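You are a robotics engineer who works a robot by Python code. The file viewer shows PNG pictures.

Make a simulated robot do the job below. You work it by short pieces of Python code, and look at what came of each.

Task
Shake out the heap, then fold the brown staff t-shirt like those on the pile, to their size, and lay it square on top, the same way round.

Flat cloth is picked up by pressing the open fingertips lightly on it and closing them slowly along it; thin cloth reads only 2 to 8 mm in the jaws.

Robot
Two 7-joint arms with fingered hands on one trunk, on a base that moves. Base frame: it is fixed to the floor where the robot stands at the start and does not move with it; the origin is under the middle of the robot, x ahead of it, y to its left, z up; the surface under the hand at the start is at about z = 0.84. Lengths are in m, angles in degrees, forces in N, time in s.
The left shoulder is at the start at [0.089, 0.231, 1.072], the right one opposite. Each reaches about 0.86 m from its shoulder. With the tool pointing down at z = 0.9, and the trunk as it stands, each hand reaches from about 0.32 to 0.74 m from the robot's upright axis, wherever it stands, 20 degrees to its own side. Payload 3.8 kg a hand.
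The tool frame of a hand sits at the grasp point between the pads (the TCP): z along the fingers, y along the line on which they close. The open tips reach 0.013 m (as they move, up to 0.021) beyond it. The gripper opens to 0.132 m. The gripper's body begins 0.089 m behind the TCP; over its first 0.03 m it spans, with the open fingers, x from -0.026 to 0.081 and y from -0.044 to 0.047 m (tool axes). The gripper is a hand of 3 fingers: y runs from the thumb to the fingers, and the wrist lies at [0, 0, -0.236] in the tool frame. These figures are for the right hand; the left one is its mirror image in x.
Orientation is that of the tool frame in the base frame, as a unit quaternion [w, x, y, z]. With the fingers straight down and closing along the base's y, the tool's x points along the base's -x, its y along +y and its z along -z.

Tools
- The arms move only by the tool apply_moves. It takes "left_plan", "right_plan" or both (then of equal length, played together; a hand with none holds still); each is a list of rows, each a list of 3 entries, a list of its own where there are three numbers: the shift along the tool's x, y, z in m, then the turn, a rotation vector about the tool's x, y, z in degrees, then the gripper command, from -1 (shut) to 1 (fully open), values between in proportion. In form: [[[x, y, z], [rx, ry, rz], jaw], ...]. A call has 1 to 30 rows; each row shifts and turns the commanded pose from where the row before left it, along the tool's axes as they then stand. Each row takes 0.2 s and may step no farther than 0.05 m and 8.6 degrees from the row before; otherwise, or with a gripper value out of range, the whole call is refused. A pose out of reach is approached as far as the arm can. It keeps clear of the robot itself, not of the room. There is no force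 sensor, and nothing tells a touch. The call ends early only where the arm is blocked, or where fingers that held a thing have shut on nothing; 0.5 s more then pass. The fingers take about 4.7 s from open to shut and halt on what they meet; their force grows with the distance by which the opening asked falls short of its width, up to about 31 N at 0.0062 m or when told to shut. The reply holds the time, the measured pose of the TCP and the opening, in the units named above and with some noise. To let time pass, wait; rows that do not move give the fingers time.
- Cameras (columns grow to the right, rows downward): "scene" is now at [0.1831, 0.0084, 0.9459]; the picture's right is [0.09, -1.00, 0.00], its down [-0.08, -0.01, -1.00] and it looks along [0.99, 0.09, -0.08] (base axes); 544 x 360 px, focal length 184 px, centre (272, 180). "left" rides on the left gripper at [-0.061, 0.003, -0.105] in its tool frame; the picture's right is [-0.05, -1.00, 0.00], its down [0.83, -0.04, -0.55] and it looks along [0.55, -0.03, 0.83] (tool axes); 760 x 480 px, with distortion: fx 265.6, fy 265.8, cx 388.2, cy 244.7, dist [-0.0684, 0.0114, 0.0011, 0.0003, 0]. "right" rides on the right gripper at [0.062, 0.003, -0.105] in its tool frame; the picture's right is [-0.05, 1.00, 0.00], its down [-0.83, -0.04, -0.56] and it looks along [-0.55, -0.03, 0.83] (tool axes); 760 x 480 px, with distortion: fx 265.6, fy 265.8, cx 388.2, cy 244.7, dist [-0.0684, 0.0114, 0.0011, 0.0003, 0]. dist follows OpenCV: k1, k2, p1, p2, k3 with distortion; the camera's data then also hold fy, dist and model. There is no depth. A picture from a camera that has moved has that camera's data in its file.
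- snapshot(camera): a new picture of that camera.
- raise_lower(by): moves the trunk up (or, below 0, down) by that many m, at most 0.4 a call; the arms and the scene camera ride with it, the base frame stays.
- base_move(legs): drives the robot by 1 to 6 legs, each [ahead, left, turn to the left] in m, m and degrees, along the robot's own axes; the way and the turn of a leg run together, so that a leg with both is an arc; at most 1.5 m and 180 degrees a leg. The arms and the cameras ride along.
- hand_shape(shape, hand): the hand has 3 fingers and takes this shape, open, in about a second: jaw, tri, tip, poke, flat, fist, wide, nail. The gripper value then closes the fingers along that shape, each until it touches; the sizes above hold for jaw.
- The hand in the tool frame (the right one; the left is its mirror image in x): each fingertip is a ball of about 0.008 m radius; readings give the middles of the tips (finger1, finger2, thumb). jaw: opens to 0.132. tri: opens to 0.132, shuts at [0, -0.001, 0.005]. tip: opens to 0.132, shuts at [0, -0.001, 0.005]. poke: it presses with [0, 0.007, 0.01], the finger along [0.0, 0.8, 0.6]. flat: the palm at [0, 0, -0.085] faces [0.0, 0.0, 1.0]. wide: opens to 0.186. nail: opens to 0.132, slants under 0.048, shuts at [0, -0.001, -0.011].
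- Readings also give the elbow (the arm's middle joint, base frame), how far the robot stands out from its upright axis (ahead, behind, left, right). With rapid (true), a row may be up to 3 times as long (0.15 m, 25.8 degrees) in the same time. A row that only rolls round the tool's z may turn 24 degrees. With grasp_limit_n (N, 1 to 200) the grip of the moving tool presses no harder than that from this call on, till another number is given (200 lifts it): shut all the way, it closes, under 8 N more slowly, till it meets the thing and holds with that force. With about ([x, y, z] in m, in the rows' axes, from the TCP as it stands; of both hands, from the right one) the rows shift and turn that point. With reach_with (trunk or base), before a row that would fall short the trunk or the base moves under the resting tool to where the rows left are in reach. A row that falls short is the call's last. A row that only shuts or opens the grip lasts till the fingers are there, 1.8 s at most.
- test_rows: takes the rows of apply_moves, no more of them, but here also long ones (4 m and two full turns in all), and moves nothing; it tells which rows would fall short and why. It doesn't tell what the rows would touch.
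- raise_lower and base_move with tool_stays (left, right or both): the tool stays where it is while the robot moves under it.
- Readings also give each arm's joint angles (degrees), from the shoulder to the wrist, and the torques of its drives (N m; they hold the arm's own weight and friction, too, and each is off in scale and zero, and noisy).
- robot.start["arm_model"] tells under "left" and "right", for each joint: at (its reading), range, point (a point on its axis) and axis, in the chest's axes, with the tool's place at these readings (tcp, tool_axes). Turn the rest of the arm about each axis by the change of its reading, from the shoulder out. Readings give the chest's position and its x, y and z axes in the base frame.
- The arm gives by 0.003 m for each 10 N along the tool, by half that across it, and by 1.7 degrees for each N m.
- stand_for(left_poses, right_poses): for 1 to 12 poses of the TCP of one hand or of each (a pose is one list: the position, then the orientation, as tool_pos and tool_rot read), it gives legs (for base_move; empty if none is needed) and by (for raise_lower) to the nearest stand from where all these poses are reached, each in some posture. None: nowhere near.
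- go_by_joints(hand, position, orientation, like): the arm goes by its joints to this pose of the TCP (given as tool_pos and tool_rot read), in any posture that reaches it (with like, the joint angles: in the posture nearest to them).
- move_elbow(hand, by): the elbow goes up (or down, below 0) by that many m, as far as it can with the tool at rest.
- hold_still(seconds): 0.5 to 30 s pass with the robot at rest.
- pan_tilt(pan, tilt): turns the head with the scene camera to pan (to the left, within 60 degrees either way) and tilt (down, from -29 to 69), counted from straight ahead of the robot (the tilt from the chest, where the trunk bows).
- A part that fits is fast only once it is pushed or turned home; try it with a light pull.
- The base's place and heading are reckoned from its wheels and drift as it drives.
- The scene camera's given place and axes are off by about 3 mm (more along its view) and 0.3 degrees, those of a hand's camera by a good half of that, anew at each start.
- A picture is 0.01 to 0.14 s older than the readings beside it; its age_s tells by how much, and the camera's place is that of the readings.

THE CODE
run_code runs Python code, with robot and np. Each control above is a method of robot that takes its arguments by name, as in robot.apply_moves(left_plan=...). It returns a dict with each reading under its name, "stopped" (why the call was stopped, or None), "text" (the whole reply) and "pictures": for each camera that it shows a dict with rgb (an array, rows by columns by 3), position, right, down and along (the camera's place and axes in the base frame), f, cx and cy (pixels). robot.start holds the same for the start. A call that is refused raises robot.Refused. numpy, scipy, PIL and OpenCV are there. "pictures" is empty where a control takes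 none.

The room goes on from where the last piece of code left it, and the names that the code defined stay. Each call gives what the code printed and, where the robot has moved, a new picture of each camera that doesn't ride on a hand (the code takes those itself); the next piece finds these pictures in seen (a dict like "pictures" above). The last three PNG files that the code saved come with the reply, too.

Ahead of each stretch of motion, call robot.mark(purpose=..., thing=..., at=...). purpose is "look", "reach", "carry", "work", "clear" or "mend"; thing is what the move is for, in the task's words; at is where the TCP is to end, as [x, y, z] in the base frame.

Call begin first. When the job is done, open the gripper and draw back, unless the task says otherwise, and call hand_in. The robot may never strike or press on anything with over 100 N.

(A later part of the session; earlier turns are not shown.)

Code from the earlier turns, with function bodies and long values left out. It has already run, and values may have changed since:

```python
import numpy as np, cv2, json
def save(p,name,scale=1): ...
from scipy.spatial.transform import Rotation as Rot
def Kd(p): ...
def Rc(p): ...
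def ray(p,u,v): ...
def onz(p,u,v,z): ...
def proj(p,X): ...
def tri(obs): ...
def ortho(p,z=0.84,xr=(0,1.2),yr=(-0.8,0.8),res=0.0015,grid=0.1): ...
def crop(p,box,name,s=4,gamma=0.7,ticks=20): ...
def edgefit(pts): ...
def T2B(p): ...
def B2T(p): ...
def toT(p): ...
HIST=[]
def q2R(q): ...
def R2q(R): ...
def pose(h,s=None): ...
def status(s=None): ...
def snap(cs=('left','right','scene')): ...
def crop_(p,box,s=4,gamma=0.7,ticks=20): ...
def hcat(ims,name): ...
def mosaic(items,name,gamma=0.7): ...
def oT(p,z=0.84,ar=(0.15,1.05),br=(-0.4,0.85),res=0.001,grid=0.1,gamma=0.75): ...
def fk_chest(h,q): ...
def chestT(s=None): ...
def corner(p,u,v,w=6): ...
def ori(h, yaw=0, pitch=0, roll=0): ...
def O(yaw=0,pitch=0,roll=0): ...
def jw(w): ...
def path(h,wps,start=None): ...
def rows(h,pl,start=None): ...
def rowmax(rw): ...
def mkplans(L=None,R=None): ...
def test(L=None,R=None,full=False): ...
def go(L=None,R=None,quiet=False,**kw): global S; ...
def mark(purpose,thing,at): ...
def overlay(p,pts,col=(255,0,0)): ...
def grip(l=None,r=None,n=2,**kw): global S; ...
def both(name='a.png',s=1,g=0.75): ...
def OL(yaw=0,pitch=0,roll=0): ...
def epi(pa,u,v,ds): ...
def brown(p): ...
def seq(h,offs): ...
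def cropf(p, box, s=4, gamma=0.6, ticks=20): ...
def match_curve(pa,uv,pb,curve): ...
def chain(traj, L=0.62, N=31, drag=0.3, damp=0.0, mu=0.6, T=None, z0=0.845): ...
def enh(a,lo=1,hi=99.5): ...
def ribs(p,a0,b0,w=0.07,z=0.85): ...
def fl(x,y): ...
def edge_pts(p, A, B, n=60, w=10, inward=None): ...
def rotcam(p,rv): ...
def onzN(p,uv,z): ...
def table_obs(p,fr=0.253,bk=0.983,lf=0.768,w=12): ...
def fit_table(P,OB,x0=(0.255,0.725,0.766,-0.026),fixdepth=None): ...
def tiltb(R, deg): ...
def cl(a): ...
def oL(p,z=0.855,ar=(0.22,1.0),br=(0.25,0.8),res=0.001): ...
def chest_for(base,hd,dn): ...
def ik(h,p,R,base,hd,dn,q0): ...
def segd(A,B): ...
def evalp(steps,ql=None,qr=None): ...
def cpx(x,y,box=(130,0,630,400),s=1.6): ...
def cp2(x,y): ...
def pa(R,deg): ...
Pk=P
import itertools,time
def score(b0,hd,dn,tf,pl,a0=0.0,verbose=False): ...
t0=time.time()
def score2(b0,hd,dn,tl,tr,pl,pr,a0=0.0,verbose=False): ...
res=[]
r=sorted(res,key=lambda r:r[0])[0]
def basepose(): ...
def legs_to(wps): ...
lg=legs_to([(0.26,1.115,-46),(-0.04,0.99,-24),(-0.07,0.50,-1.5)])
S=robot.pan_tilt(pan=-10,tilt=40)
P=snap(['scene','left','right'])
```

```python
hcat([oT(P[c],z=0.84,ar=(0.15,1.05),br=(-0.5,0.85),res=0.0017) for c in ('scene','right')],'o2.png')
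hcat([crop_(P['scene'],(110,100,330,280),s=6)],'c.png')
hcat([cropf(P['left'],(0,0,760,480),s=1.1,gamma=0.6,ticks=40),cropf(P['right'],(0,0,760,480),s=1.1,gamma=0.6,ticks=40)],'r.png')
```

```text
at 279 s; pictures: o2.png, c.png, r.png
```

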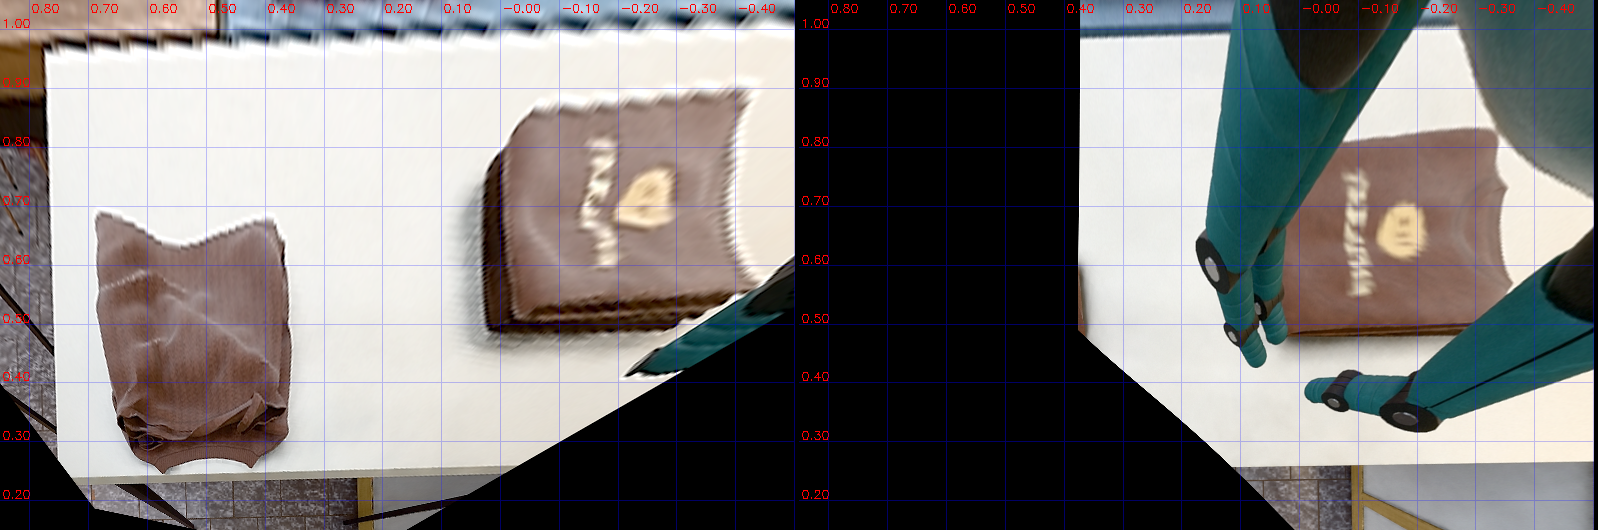

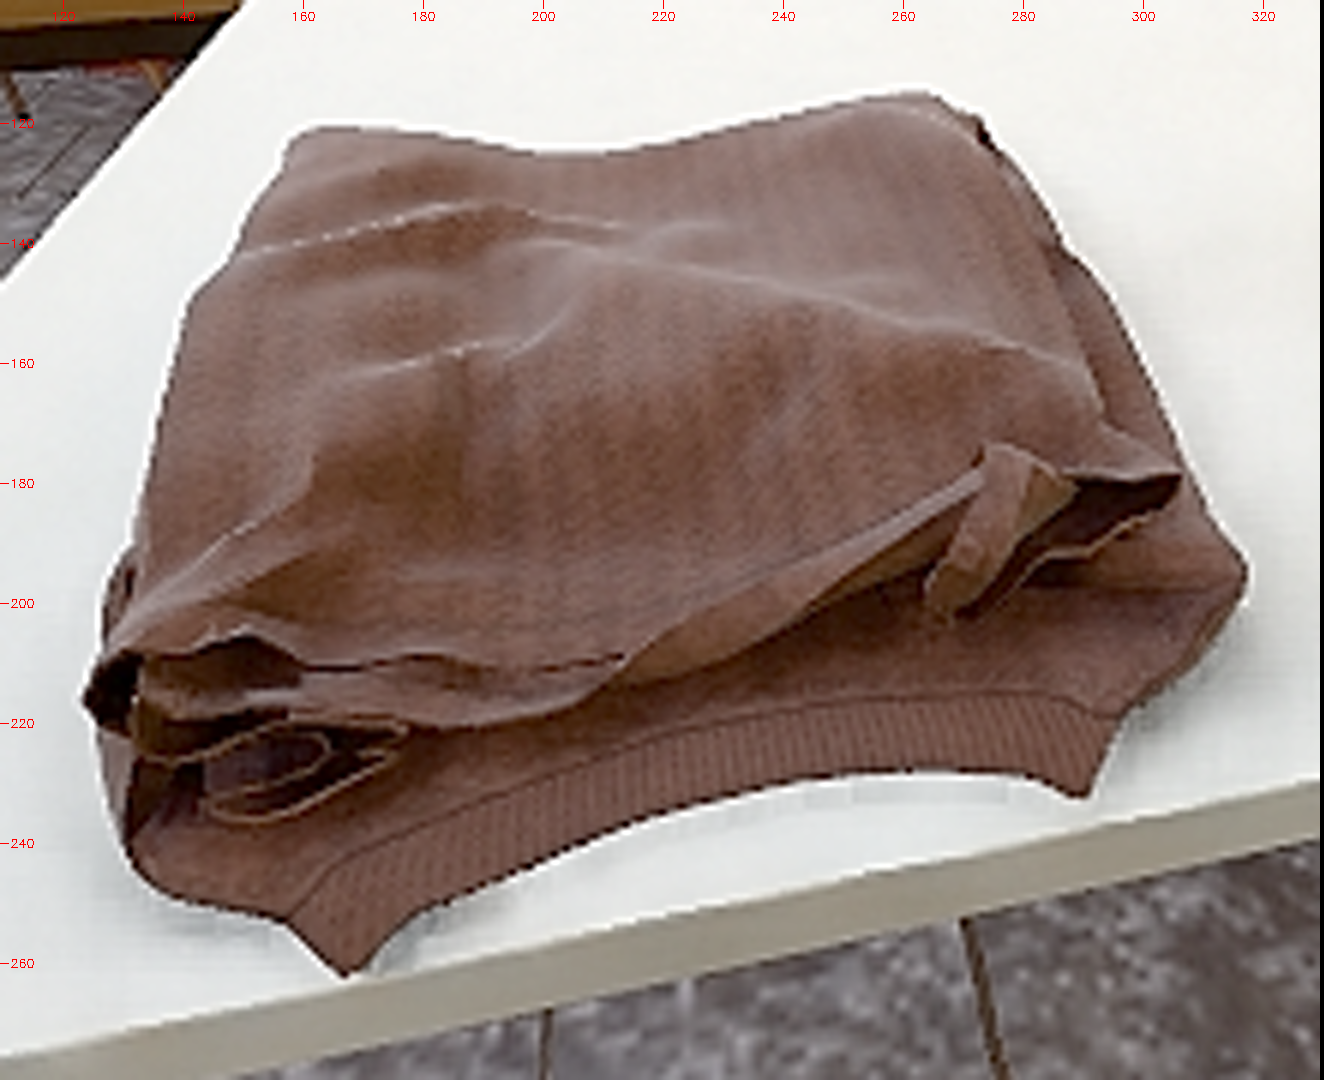

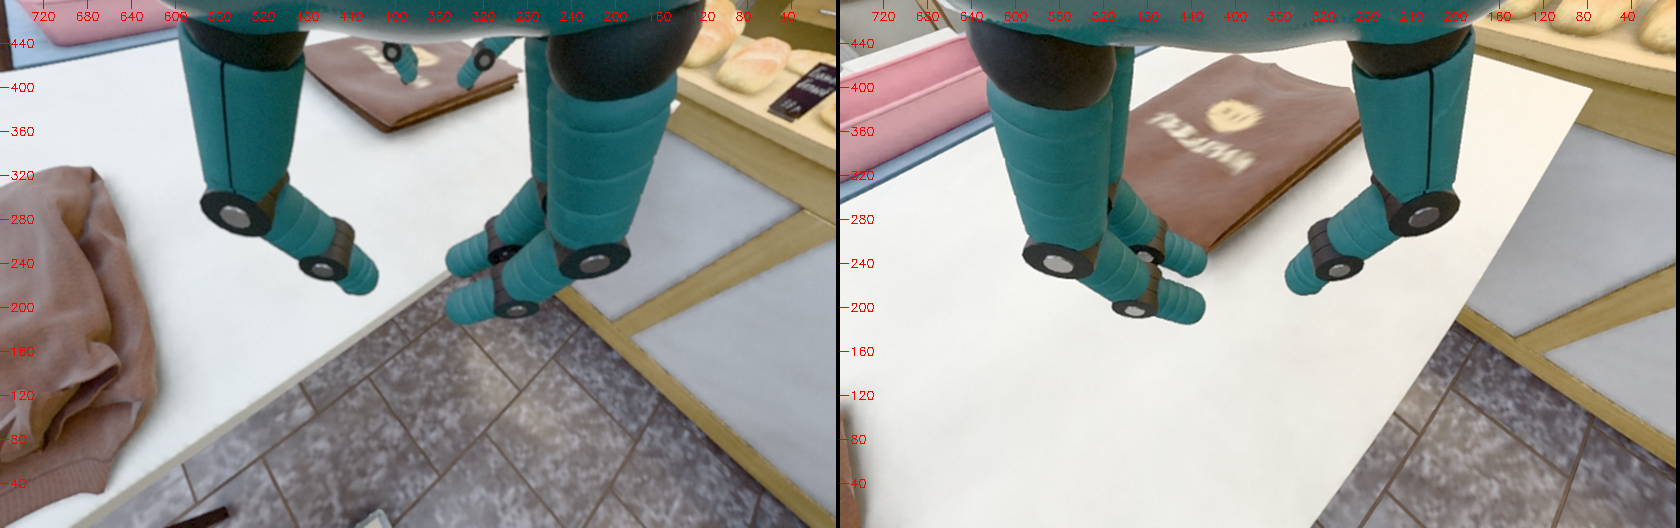

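```python
L=[(5,(0.275,0.41,0.985),pa(OL(-65),0),None),(5,(0.292,0.605,0.93),OL(-88),jw(0.055))]
Rw=[(5,(0.33,0.215,0.985),O(-65),None),(5,(0.308,0.392,0.93),O(-88),jw(0.055))]
t=test(L+[(2,(0.292,0.605,0.855),None,None)],Rw+[(2,(0.308,0.392,0.855),None,None)])
if 'every row is in reach' in t: go(L,Rw)
P=snap(['scene','left','right'])
ar=(0.22,0.42); br=(0.32,0.68)
hcat([oT(P[c],z=0.848,ar=ar,br=br,res=0.0007,grid=0.02) for c in ('scene','left','right')],'o3.png')
save(P['scene'],'sc.png',2)
hcat([cropf(P['left'],(130,0,630,400),s=1.6,gamma=0.6,ticks=40),cropf(P['right'],(130,0,630,400),s=1.6,gamma=0.6,ticks=40)],'r.png')
```

```text
left 12 (np.float64(0.0523), np.float64(4.9))
right 12 (np.float64(0.0476), np.float64(5.0))
every row is in reach
left fingertips at the last pose, as now bent (base frame): [[0.468, 0.484, 0.851], [0.461, 0.461, 0.849], [0.507, 0.458, 0.852]]
right fingertips at the last pose, as now bent (base frame): [[0.454, 0.263, 0.85], [0.446, 0.241, 0.85], [0.402, 0.268, 0.851]]
left [0.292 0.606 0.931] z [ 0. -0. -1.] y [-1.   -0.04 -0.  ] w 0.0542 j [100.7, 57.0, -93.1, 122.0, -86.6, 70.7, 87.7] elb [0.24 0.89 1.26]
right [0.308 0.393 0.93 ] z [ 0.  0. -1.] y [1.   0.03 0.  ] w 0.0546 j [74.1, 45.0, -58.9, 114.7, 80.9, -98.8, 78.3] elb [0.23 0.11 1.13]
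t 281.9 base [-0.069  0.496] -1.5 chest [-0.086  0.497  1.182] trunk [-0.479, 0.002] stopped None
["left joints allow a turn about the tool's z of: [260.0, -80.0]", "right joints allow a turn about the tool's z of: [90.0, -250.0]"]
at 282 s; pictures: scene, o3.png, sc.png, r.png
```

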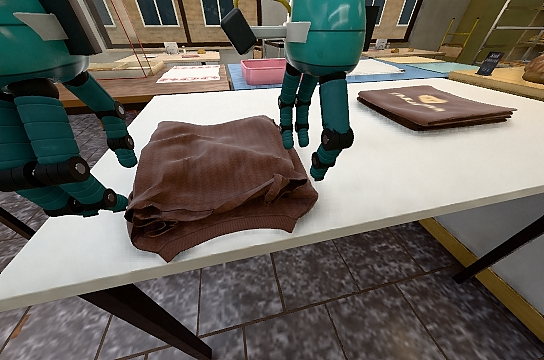

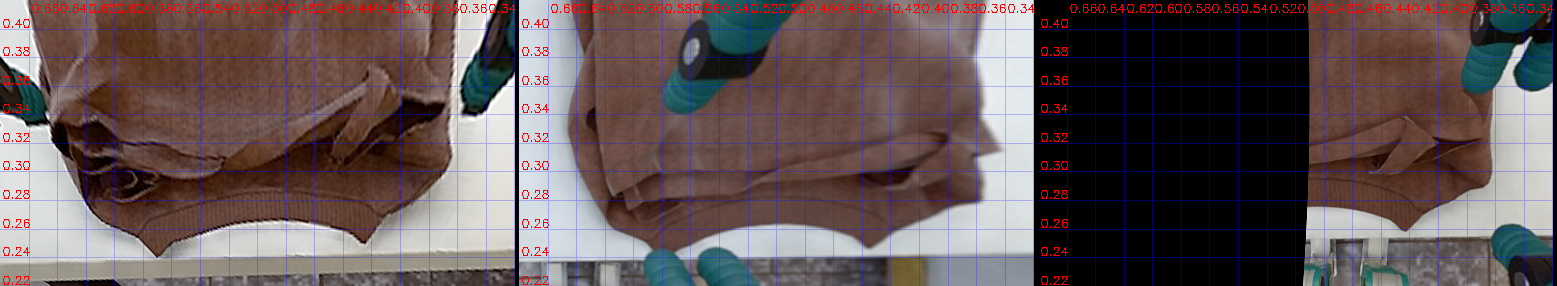

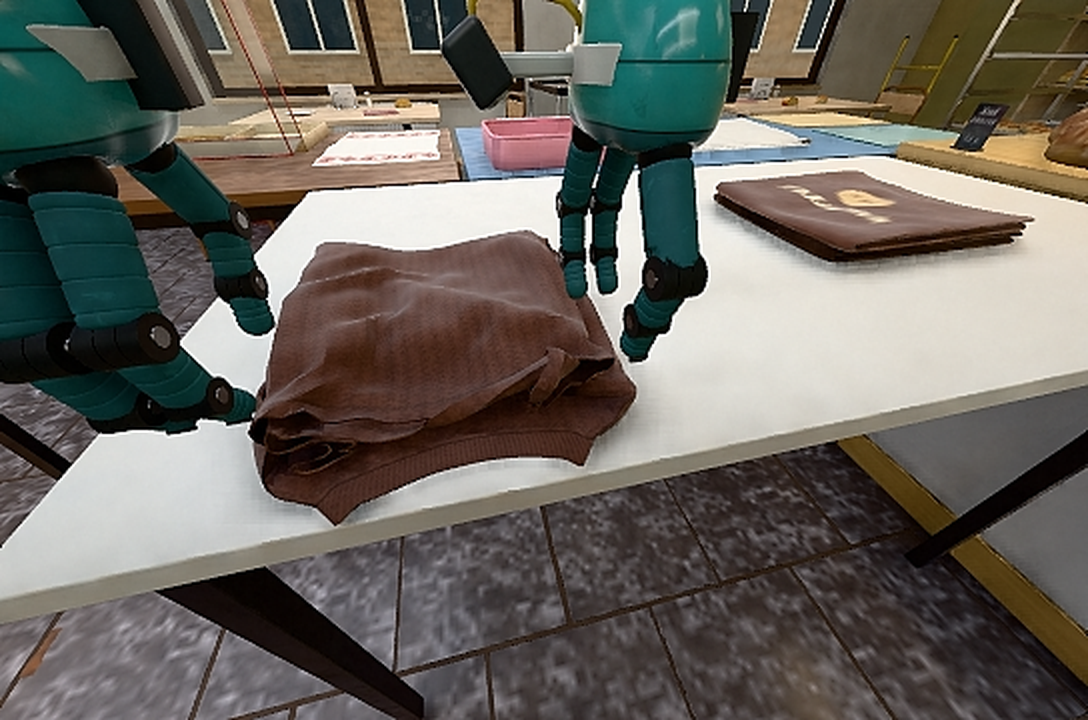

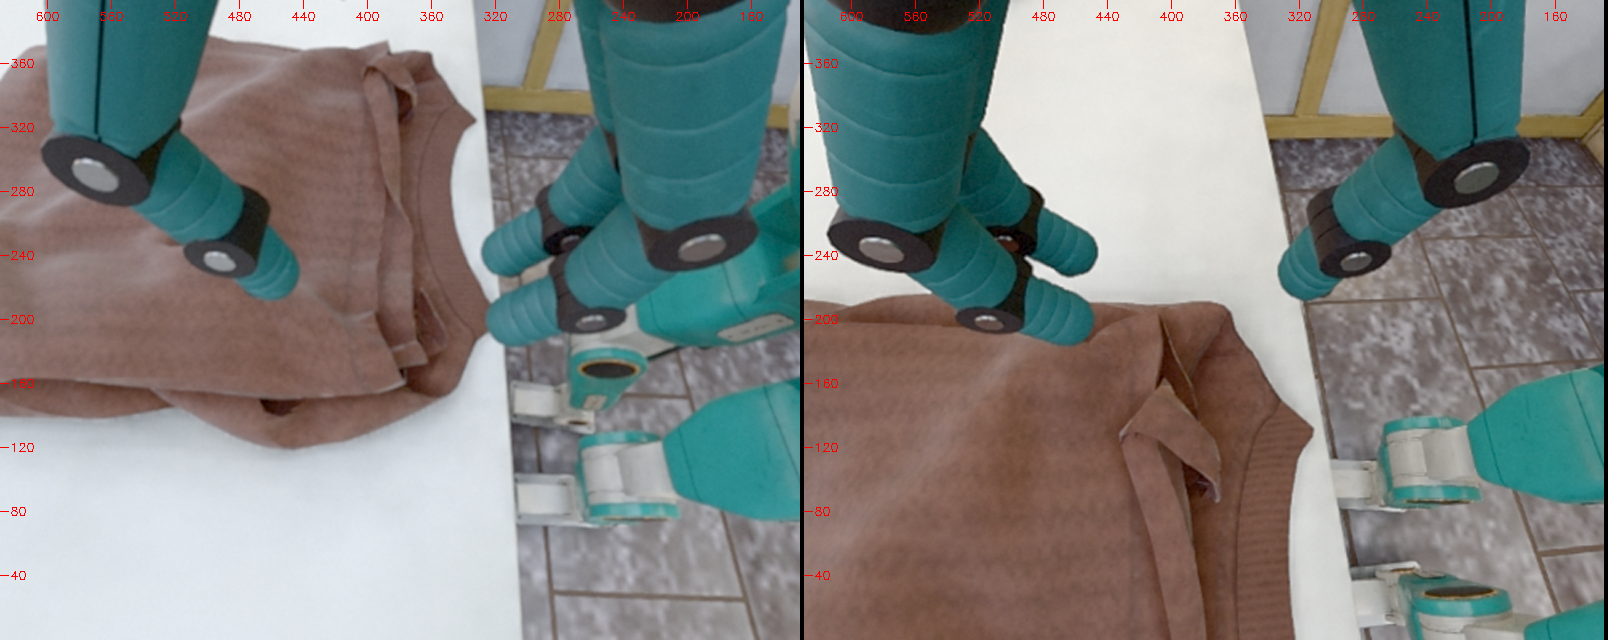

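```python
P0=P
sc=P['scene']
for n,(x,y),uv,z in [('sh',(447,395),(133,246),0.85),('seam',(478,335),(157,252),0.843),('cpt',(492,302),(167,262),0.843),('hemc',(405,378),(123.5,215),0.872),('bulge',(290,447),None,0.85),('tedge',(505,400),None,0.84),('hem',(378,330),None,0.875)]:
    print('L',n,np.round(onz(P['left'],*cpx(x,y),z),3), (np.round(tri([(P['left'],*cpx(x,y)),(sc,*uv)])[0],3) if uv else ''))
for n,(x,y),uv,z in [('sh',(1228,308),(317,194),0.848),('seam',(1280,400),(296,219),0.843),('cpt',(1313,430),(290,232),0.843),('hemc',(1161,315),(306,179),0.865),('raised',(1122,435),(274,174),0.878),('fl',(1220,495),(265,204),0.855),('tedge',(1310,340),None,0.84),('side',(950,296),None,0.85)]:
    print('R',n,np.round(onz(P['right'],*cpx(x-804,y),z),3), (np.round(tri([(P['right'],*cpx(x-804,y)),(sc,*uv)])[0],3) if uv else ''))
for h in('left','right'):
    p,R=pose(h); print(h,[np.round(p+R@np.array(f),3) for f in S[h+'_fingertips']])
```

```text
L sh [0.265 0.618 0.85 ] [0.267 0.616 0.849]
L seam [0.25  0.586 0.843] [0.253 0.586 0.848]
L cpt [0.242 0.568 0.843] [0.242 0.57  0.847]
L hemc [0.284 0.619 0.872] [0.287 0.619 0.881]
L bulge [0.328 0.645 0.85 ] 
L tedge [0.237 0.615 0.84 ] 
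L hem [0.296 0.601 0.875] 
R sh [0.291 0.366 0.848] [0.293 0.375 0.865]
R seam [0.27  0.409 0.843] [0.271 0.41  0.845]
R cpt [0.257 0.422 0.843] [0.256 0.422 0.839]
R hemc [0.322 0.377 0.865] [0.322 0.381 0.871]
R raised [0.334 0.428 0.878] [0.334 0.429 0.879]
R fl [0.299 0.446 0.855] [0.3   0.448 0.853]
R tedge [0.251 0.38  0.84 ] 
R side [0.428 0.358 0.85 ] 
left [array([0.256, 0.616, 0.925]), array([0.257, 0.592, 0.925]), array([0.328, 0.607, 0.927])]
right [array([0.343, 0.406, 0.926]), array([0.344, 0.381, 0.925]), array([0.272, 0.391, 0.927])]
at 282 s; pictures: none, as the robot has not moved
```

```python
def rx(R,deg): return R@Rot.from_rotvec([np.radians(deg),0,0]).as_matrix()
Rl2=rx(OL(-108),8); Rr2=rx(O(-76),-8)
print(np.round(Rl2[:,1],2),np.round(Rr2[:,1],2))
L=[(3,(0.283,0.607,0.895),Rl2,jw(0.053)),(2,(0.283,0.607,0.857),None,None)]
Rw=[(3,(0.308,0.393,0.895),Rr2,jw(0.057)),(2,(0.308,0.393,0.857),None,None)]
t=test(L,Rw)
if 'every row is in reach' in t and Rl2[2,1]<0 and Rr2[2,1]>0: go(L,Rw)
for h in('left','right'):
    p,R=pose(h); print(h,[np.round(p+R@np.array(f),3) for f in S[h+'_fingertips']])
P=snap(['scene','left','right'])
hcat([crop_(P['scene'],(60,120,360,290),s=4.5)],'c.png')
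hcat([cropf(P['left'],(230,60,530,340),s=2.6,gamma=0.6,ticks=20),cropf(P['right'],(230,60,530,340),s=2.6,gamma=0.6,ticks=20)],'r.png')
```

```text
[-0.94  0.31 -0.14] [0.96 0.24 0.14]
left 5 (np.float64(0.0208), np.float64(7.2))
right 5 (np.float64(0.0208), np.float64(4.9))
every row is in reach
left fingertips at the last pose, as now bent (base frame): [[0.458, 0.5, 0.847], [0.443, 0.481, 0.846], [0.506, 0.447, 0.858]]
right fingertips at the last pose, as now bent (base frame): [[0.463, 0.268, 0.856], [0.46, 0.244, 0.856], [0.391, 0.264, 0.847]]
left [0.282 0.606 0.858] z [ 0.13 -0.04 -0.99] y [-0.94  0.31 -0.14] w 0.0526 j [93.6, 54.6, -99.7, 127.7, -109.8, 64.0, 80.7] elb [0.25 0.89 1.22]
right [0.308 0.393 0.86 ] z [ 0.13  0.03 -0.99] y [0.96 0.24 0.13] w 0.0566 j [67.0, 45.6, -65.5, 118.8, 64.6, -90.0, 68.0] elb [0.21 0.09 1.09]
t 283.3 base [-0.069  0.496] -1.5 chest [-0.087  0.496  1.181] trunk [-0.479, 0.002] stopped None
["left joints allow a turn about the tool's z of: [280.0, -100.0]", "right joints allow a turn about the tool's z of: [120.0, -250.0]"]
left [array([0.253, 0.628, 0.848]), array([0.248, 0.605, 0.847]), array([0.316, 0.594, 0.86 ])]
right [array([0.34 , 0.413, 0.859]), array([0.346, 0.39 , 0.86 ]), array([0.273, 0.383, 0.851])]
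at 284 s; pictures: scene, c.png, r.png
```

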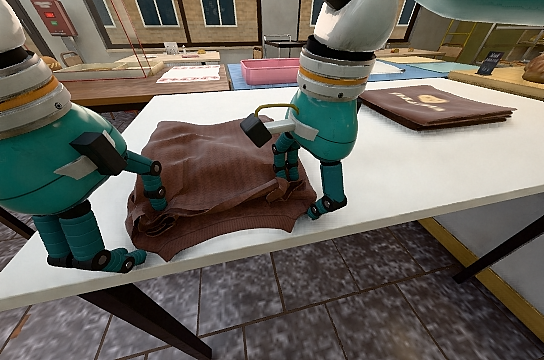

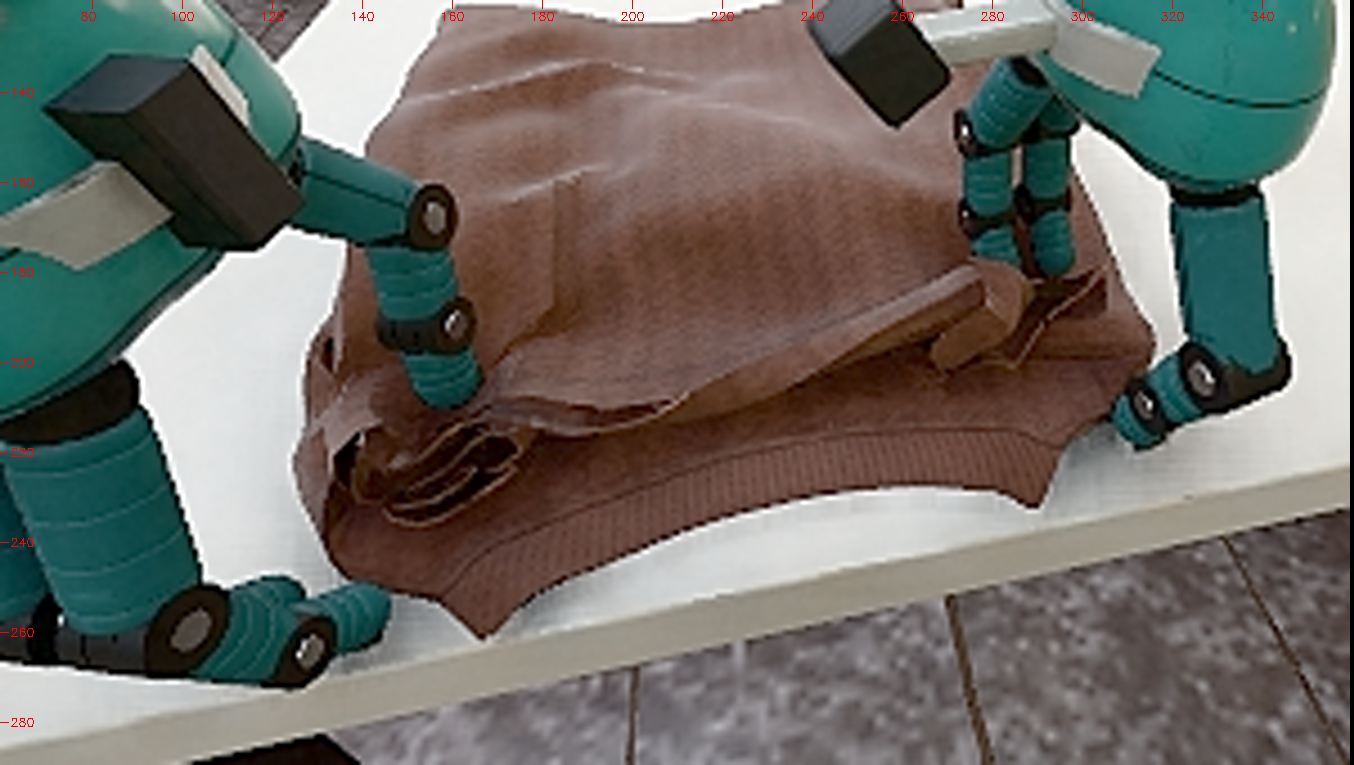

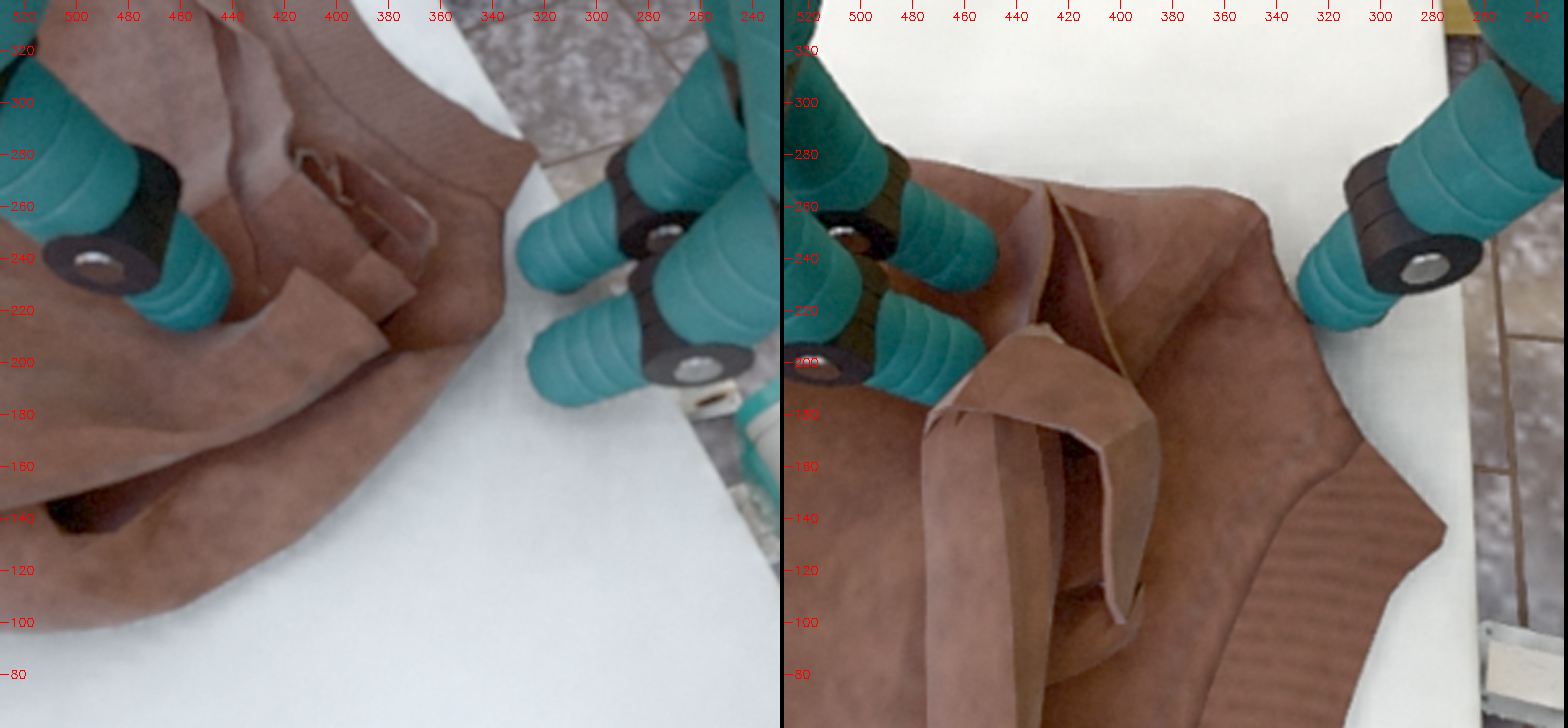

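```python
L=[(1,(0.283,0.607,0.857),None,jw(0.05)),(5,(0.283,0.607,0.8545),None,jw(0.022)),(4,(0.283,0.607,0.853),None,-1)]
Rw=[(1,(0.308,0.393,0.8535),rx(O(-76),-10),jw(0.054)),(5,(0.308,0.393,0.8525),None,jw(0.026)),(4,(0.308,0.393,0.852),None,-1)]
go(L,Rw)
grip(-1,-1,1)
print(S['left_fingertips'],S['right_fingertips'])
P=snap(['scene','left','right'])
hcat([crop_(P['scene'],(60,120,360,290),s=4.5)],'c.png')
hcat([cropf(P['left'],(230,60,530,340),s=2.6,gamma=0.6,ticks=20),cropf(P['right'],(230,60,530,340),s=2.6,gamma=0.6,ticks=20)],'r.png')
```

```text
left [0.284 0.607 0.856] z [ 0.14 -0.04 -0.99] y [-0.94  0.31 -0.14] w 0.0121 j [93.2, 54.7, -99.7, 127.4, -110.3, 63.7, 80.5] elb [0.25 0.89 1.22]
right [0.31  0.395 0.856] z [ 0.19  0.05 -0.98] y [0.95 0.24 0.2 ] w 0.014 j [65.6, 46.2, -65.9, 121.0, 60.1, -88.3, 69.4] elb [0.21 0.09 1.08]
t 290.0 base [-0.069  0.496] -1.5 chest [-0.087  0.496  1.181] trunk [-0.479, 0.002] stopped None
["left joints allow a turn about the tool's z of: [280.0, -100.0]", "right joints allow a turn about the tool's z of: [120.0, -280.0]"]
left [0.284 0.607 0.856] z [ 0.14 -0.04 -0.99] y [-0.94  0.31 -0.14] w 0.0121 j [93.2, 54.7, -99.7, 127.4, -110.3, 63.7, 80.5] elb [0.25 0.89 1.22]
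right [0.31  0.395 0.856] z [ 0.19  0.05 -0.98] y [0.95 0.24 0.2 ] w 0.014 j [65.6, 46.2, -65.9, 121.1, 60.1, -88.3, 69.4] elb [0.21 0.09 1.08]
t 290.6 base [-0.069  0.496] -1.5 chest [-0.087  0.496  1.181] trunk [-0.479, 0.002] stopped None
[[-0.0127, 0.0108, 0.0038], [0.0121, 0.0112, 0.0037], [0.0008, -0.0078, 0.0017]] [[0.0117, 0.0116, 0.0032], [-0.0116, 0.0111, 0.0034], [0.0001, -0.0079, 0.001]]
at 291 s; pictures: scene, c.png, r.png
```

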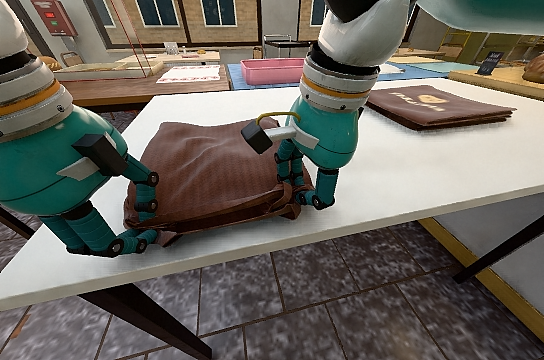

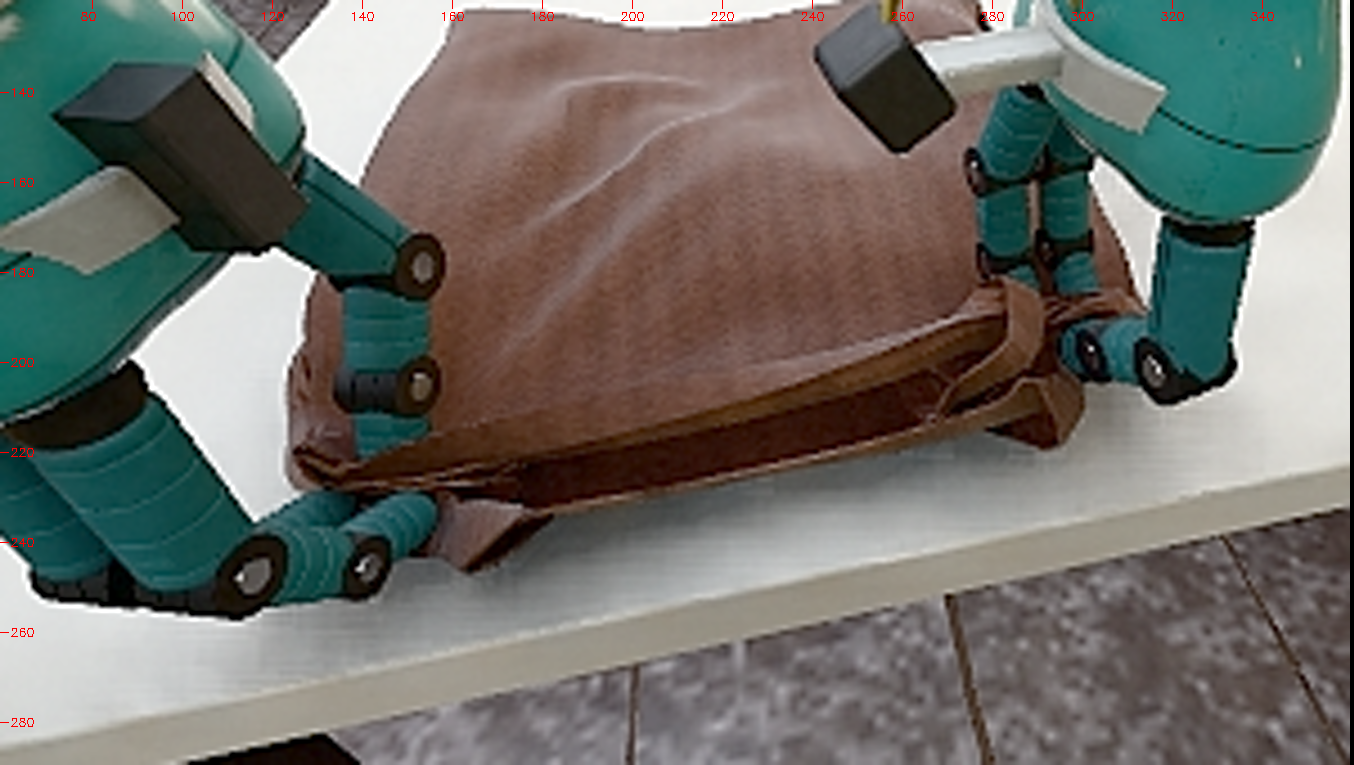

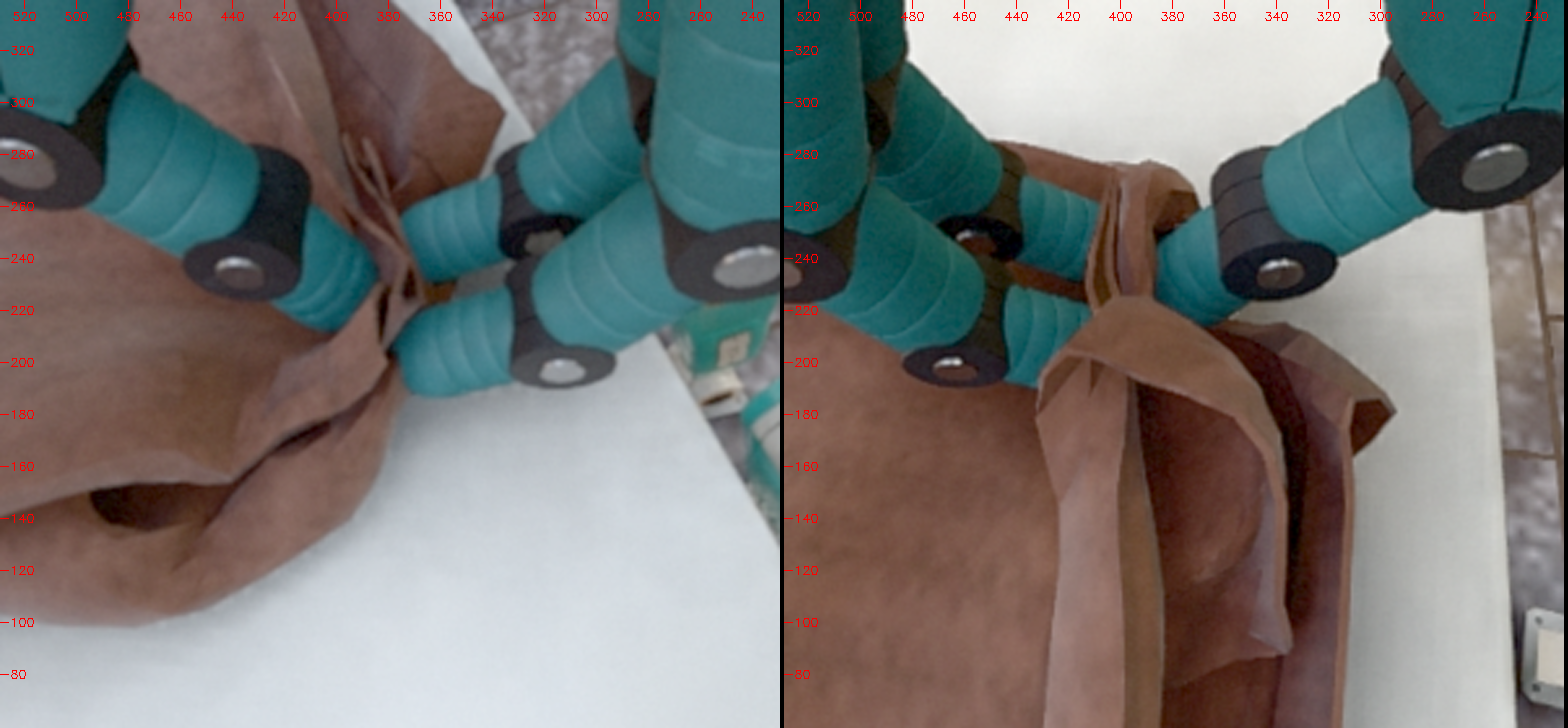

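```python
mark('carry','brown staff t-shirt (folded)',(0.617,-0.27,0.90))
L=[(2,(0.305,0.607,0.90),rx(OL(-108),6),None),(4,(0.41,0.612,1.03),rx(OL(-109),3),None),(5,(0.50,0.62,1.19),OL(-112),None)]
Rw=[(2,(0.328,0.394,0.90),rx(O(-76),-8),None),(4,(0.425,0.398,1.03),rx(O(-78),-6),None),(5,(0.50,0.405,1.19),rx(O(-82),-3),None)]
t=test(L,Rw)
L1,R1=L[:2],Rw[:2]
if 'every row is in reach' in t:
    go(L1,R1)
    P=snap(['scene','left','right'])
    save(P['scene'],'sc.png',2)
    hcat([cropf(P['left'],(0,0,760,480),s=1.1,gamma=0.6,ticks=40),cropf(P['right'],(0,0,760,480),s=1.1,gamma=0.6,ticks=40)],'r.png')
```

```text
left 11 (np.float64(0.046), np.float64(1.2))
right 11 (np.float64(0.0447), np.float64(1.7))
every row is in reach
left fingertips at the last pose, as now bent (base frame): [[0.687, 0.422, 1.181], [0.671, 0.404, 1.181], [0.693, 0.4, 1.184]]
right fingertips at the last pose, as now bent (base frame): [[0.628, 0.213, 1.177], [0.622, 0.19, 1.177], [0.606, 0.206, 1.179]]
Traceback (most recent call last):
  File "code126", line 7, in <module>
    go(L1,R1)
    ~~^^^^^^^
  File "code10", line 56, in go
    assert m[0]<=0.05*k, (h,m)
           ^^^^^^^^^^^^
AssertionError: ('left', (np.float64(0.051), np.float64(1.2)))
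at 292 s; pictures: scene
```

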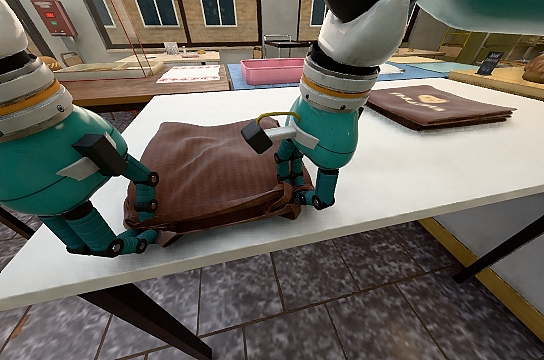

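```python
L1=[(2,(0.305,0.607,0.90),rx(OL(-108),6),None),(5,(0.41,0.612,1.03),rx(OL(-109),3),None)]
R1=[(2,(0.328,0.394,0.90),rx(O(-76),-8),None),(5,(0.425,0.398,1.03),rx(O(-78),-6),None)]
go(L1,R1)
P=snap(['scene','left','right'])
save(P['scene'],'sc.png',2)
hcat([cropf(P['left'],(0,0,760,480),s=1.1,gamma=0.6,ticks=40),cropf(P['right'],(0,0,760,480),s=1.1,gamma=0.6,ticks=40)],'r.png')
```

```text
left [0.411 0.613 1.025] z [ 0.05 -0.01 -1.  ] y [-0.95  0.32 -0.05] w 0.0121 j [107.7, 55.3, -89.4, 96.9, -74.9, 79.2, 44.6] elb [0.24 0.87 1.3 ]
right [0.425 0.398 1.02 ] z [ 0.09  0.02 -1.  ] y [0.97 0.21 0.09] w 0.0121 j [86.9, 41.3, -56.4, 90.3, 83.3, -100.5, 51.5] elb [0.25 0.15 1.19]
t 295.8 base [-0.069  0.496] -1.5 chest [-0.087  0.496  1.182] trunk [-0.479, 0.002] stopped None
["left joints allow a turn about the tool's z of: [210.0, -130.0]", "right joints allow a turn about the tool's z of: [120.0, -220.0]"]
at 297 s; pictures: scene, sc.png, r.png
```

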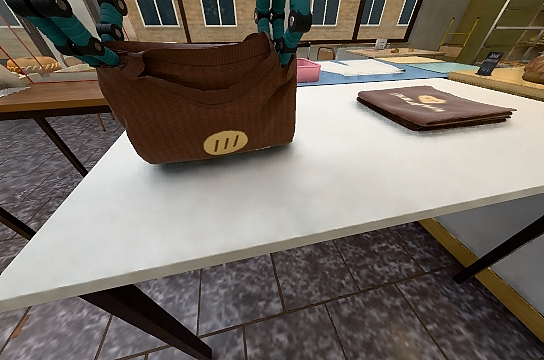

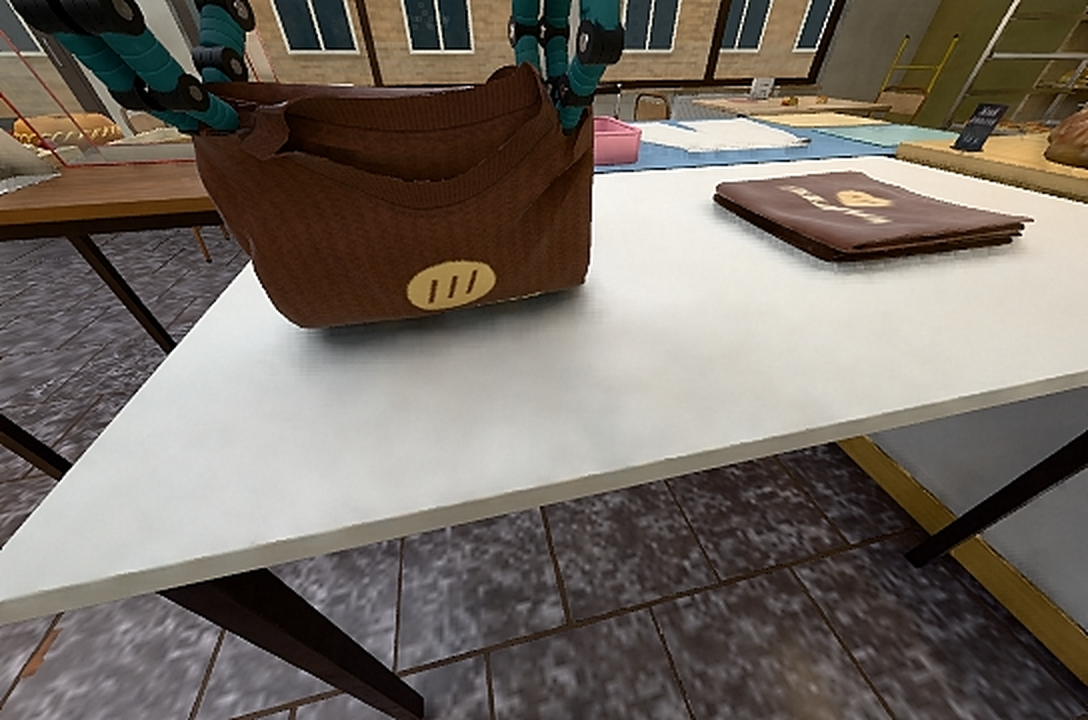

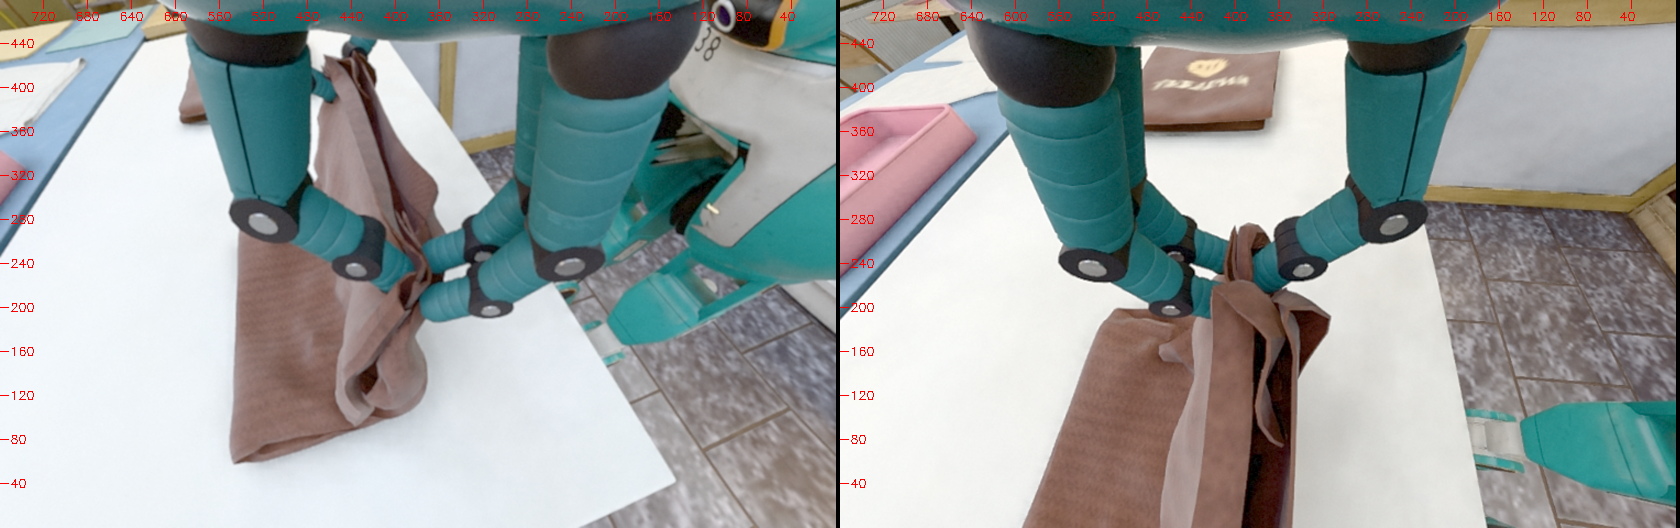

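```python
for i in range(len(HIST)-7,len(HIST)): print(i,np.round(HIST[i]['right']['position'],3))
iw=[i for i in range(len(HIST)) if 'right' in HIST[i] and abs(HIST[i]['right']['position'][1]-0.1)<0.06 and i>65][0]
ar=(0.4,0.85); br=(-0.42,0.12)
hcat([oT(HIST[iw]['right'],z=0.87,ar=ar,br=br,res=0.001,grid=0.05),oT(HIST[iw]['scene'],z=0.87,ar=ar,br=br,res=0.001,grid=0.05),oT(P['right'],z=0.87,ar=ar,br=br,res=0.001,grid=0.05)],'o4.png')
hcat([crop_(P['scene'],(340,70,530,140),s=7)],'c.png')
```

```text
71 [0.304 0.472 0.985]
72 [0.326 0.467 1.095]
73 [0.308 0.097 1.094]
74 [0.311 0.455 1.035]
75 [0.283 0.45  0.964]
76 [0.28  0.451 0.959]
77 [0.408 0.458 1.124]
at 297 s; pictures: o4.png, c.png
```

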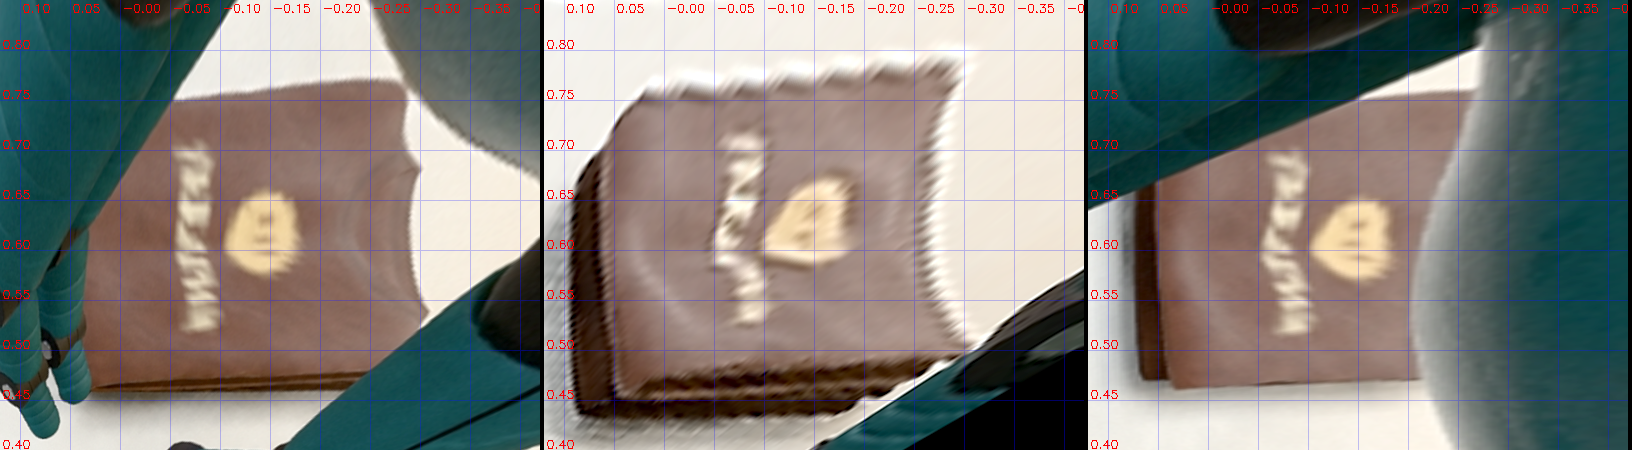

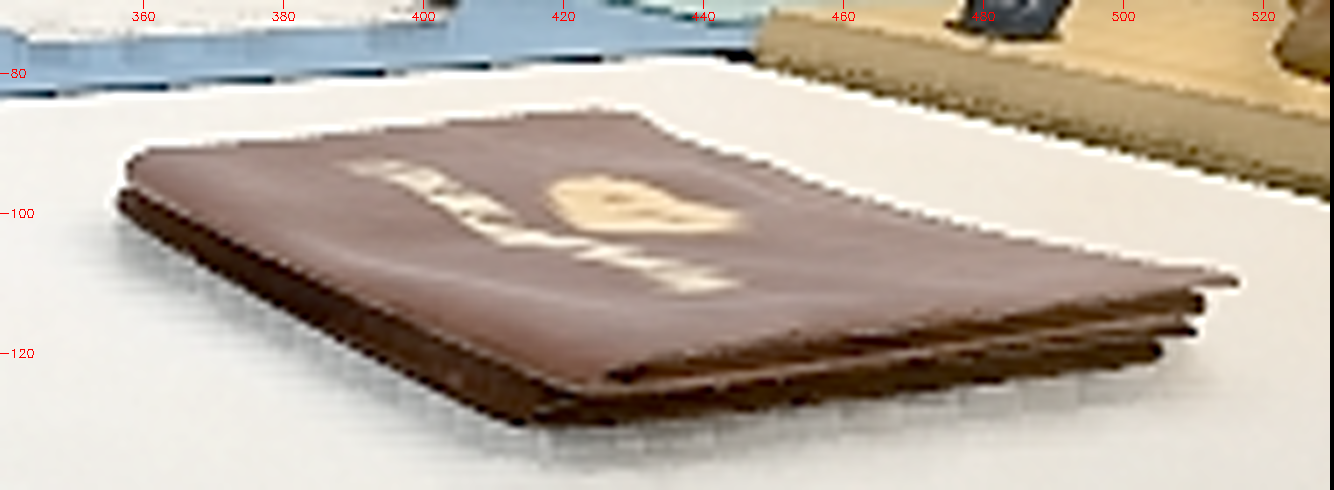

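```python
def lay_poses(b,z,tl,tr,pl,pr):
    ca=0.605-0.061*(b-0.02)   # centre line of the pile
    PLp=(ca+0.107,b+0.0065,z); PRp=(ca-0.107,b-0.0065,z)
    return PLp,pa(tiltb(OL(-190),-tl),pl),PRp,pa(tiltb(O(-166),-tr),pr)
def score3(b0,hd,dns,tl,tr,pl,pr,a0=0.025,verbose=False):
    ql=np.array([125,50,-90,70,-65,95,0.]); qr=np.array([120,40,-90,70,115,-100,70.])
    worst=0; out=[]; mg=999
    for i,(b,z) in enumerate(((0.02,1.20),(-0.12,1.06),(-0.26,0.9))):
        a,Rl,c,Rr=lay_poses(b,z,tl[i],tr[i],pl[i],pr[i])
        ql,el,al,PL=ik('left',a,Rl,(a0,b0),hd,dns[i],ql); qr,er,ar,PR=ik('right',c,Rr,(a0,b0),hd,dns[i],qr)
        d=segd(np.vstack([PL[3],PL[5],a]),np.vstack([PR[3],PR[5],c]))
        out.append((round(el+3*al),round(er+3*ar),int(ql[3]),int(qr[3]),float(round(d,2))))
        if verbose: print(np.round(ql).astype(int),np.round(qr).astype(int),round(el),round(er),round(d,2),np.round(PR[3],2),np.round(PL[3],2))
        worst=max(worst,el+3*al,er+3*ar); mg=min(mg,ql[3],qr[3])
    return worst-mg*0.1,out
res=[]
for b0,hd,dns in itertools.product((0.0,-0.05,-0.1,-0.15),(-20,-26,-32,-38),((0,0,0),(0.05,0.05,0.05),(0,0.1,0.1))):
    w,o=score3(b0,hd,dns,(5,10,15),(25,25,25),(12,14,20),(12,10,10))
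    res.append((w,b0,hd,dns,o))
for r in sorted(res,key=lambda r:r[0])[:16]: print(round(r[0],1),r[1:])
```

```text
-4.3 (-0.1, -26, (0, 0.1, 0.1), [(0, 0, 58, 44, 0.17), (0, 0, 65, 77, 0.18), (0, 0, 43, 88, 0.16)])
-4.0 (-0.15, -20, (0, 0.1, 0.1), [(0, 0, 51, 40, 0.15), (0, 0, 63, 80, 0.18), (0, 0, 46, 95, 0.16)])
-3.7 (-0.05, -32, (0, 0.1, 0.1), [(0, 0, 63, 44, 0.18), (0, 0, 65, 72, 0.19), (0, 0, 37, 78, 0.16)])
-3.2 (-0.05, -38, (0, 0.1, 0.1), [(0, 0, 71, 32, 0.19), (0, 0, 73, 63, 0.19), (0, 0, 53, 69, 0.17)])
-3.2 (-0.1, -32, (0, 0.1, 0.1), [(0, 0, 67, 31, 0.18), (0, 0, 73, 69, 0.19), (0, 0, 57, 80, 0.17)])
-2.7 (0.0, -38, (0, 0.1, 0.1), [(0, 0, 66, 41, 0.19), (0, 0, 64, 64, 0.19), (0, 0, 27, 66, 0.16)])
-2.7 (-0.05, -38, (0.05, 0.05, 0.05), [(0, 0, 69, 27, 0.18), (0, 0, 70, 61, 0.19), (0, 0, 35, 59, 0.16)])
-2.6 (-0.1, -32, (0.05, 0.05, 0.05), [(0, 0, 66, 26, 0.17), (0, 0, 70, 67, 0.19), (0, 0, 41, 71, 0.16)])
-2.5 (-0.15, -26, (0, 0.1, 0.1), [(0, 0, 61, 25, 0.16), (0, 0, 72, 72, 0.18), (0, 0, 59, 88, 0.17)])
-2.3 (-0.15, -20, (0.05, 0.05, 0.05), [(0, 0, 51, 37, 0.14), (0, 0, 59, 78, 0.18), (0, 0, 23, 88, 0.15)])
-1.3 (-0.15, -26, (0.05, 0.05, 0.05), [(0, 0, 60, 15, 0.15), (0, 0, 68, 71, 0.18), (0, 0, 45, 80, 0.16)])
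0.0 (-0.1, -20, (0, 0.1, 0.1), [(0, 0, 47, 53, 0.15), (0, 0, 54, 84, 0.18), (1, 0, 12, 95, 0.14)])
0.9 (-0.1, -26, (0.05, 0.05, 0.05), [(0, 0, 58, 41, 0.16), (0, 0, 60, 75, 0.18), (2, 0, 11, 80, 0.14)])
1.9 (-0.1, -38, (0, 0, 0), [(0, 3, 74, 11, 0.18), (0, 0, 73, 54, 0.19), (0, 0, 36, 48, 0.16)])
1.9 (-0.1, -38, (0, 0.1, 0.1), [(0, 3, 74, 11, 0.18), (0, 0, 80, 60, 0.19), (0, 0, 67, 71, 0.17)])
2.0 (-0.15, -26, (0, 0, 0), [(0, 0, 61, 25, 0.16), (0, 0, 62, 66, 0.18), (3, 0, 11, 69, 0.14)])
at 297 s; pictures: none, as the robot has not moved
```

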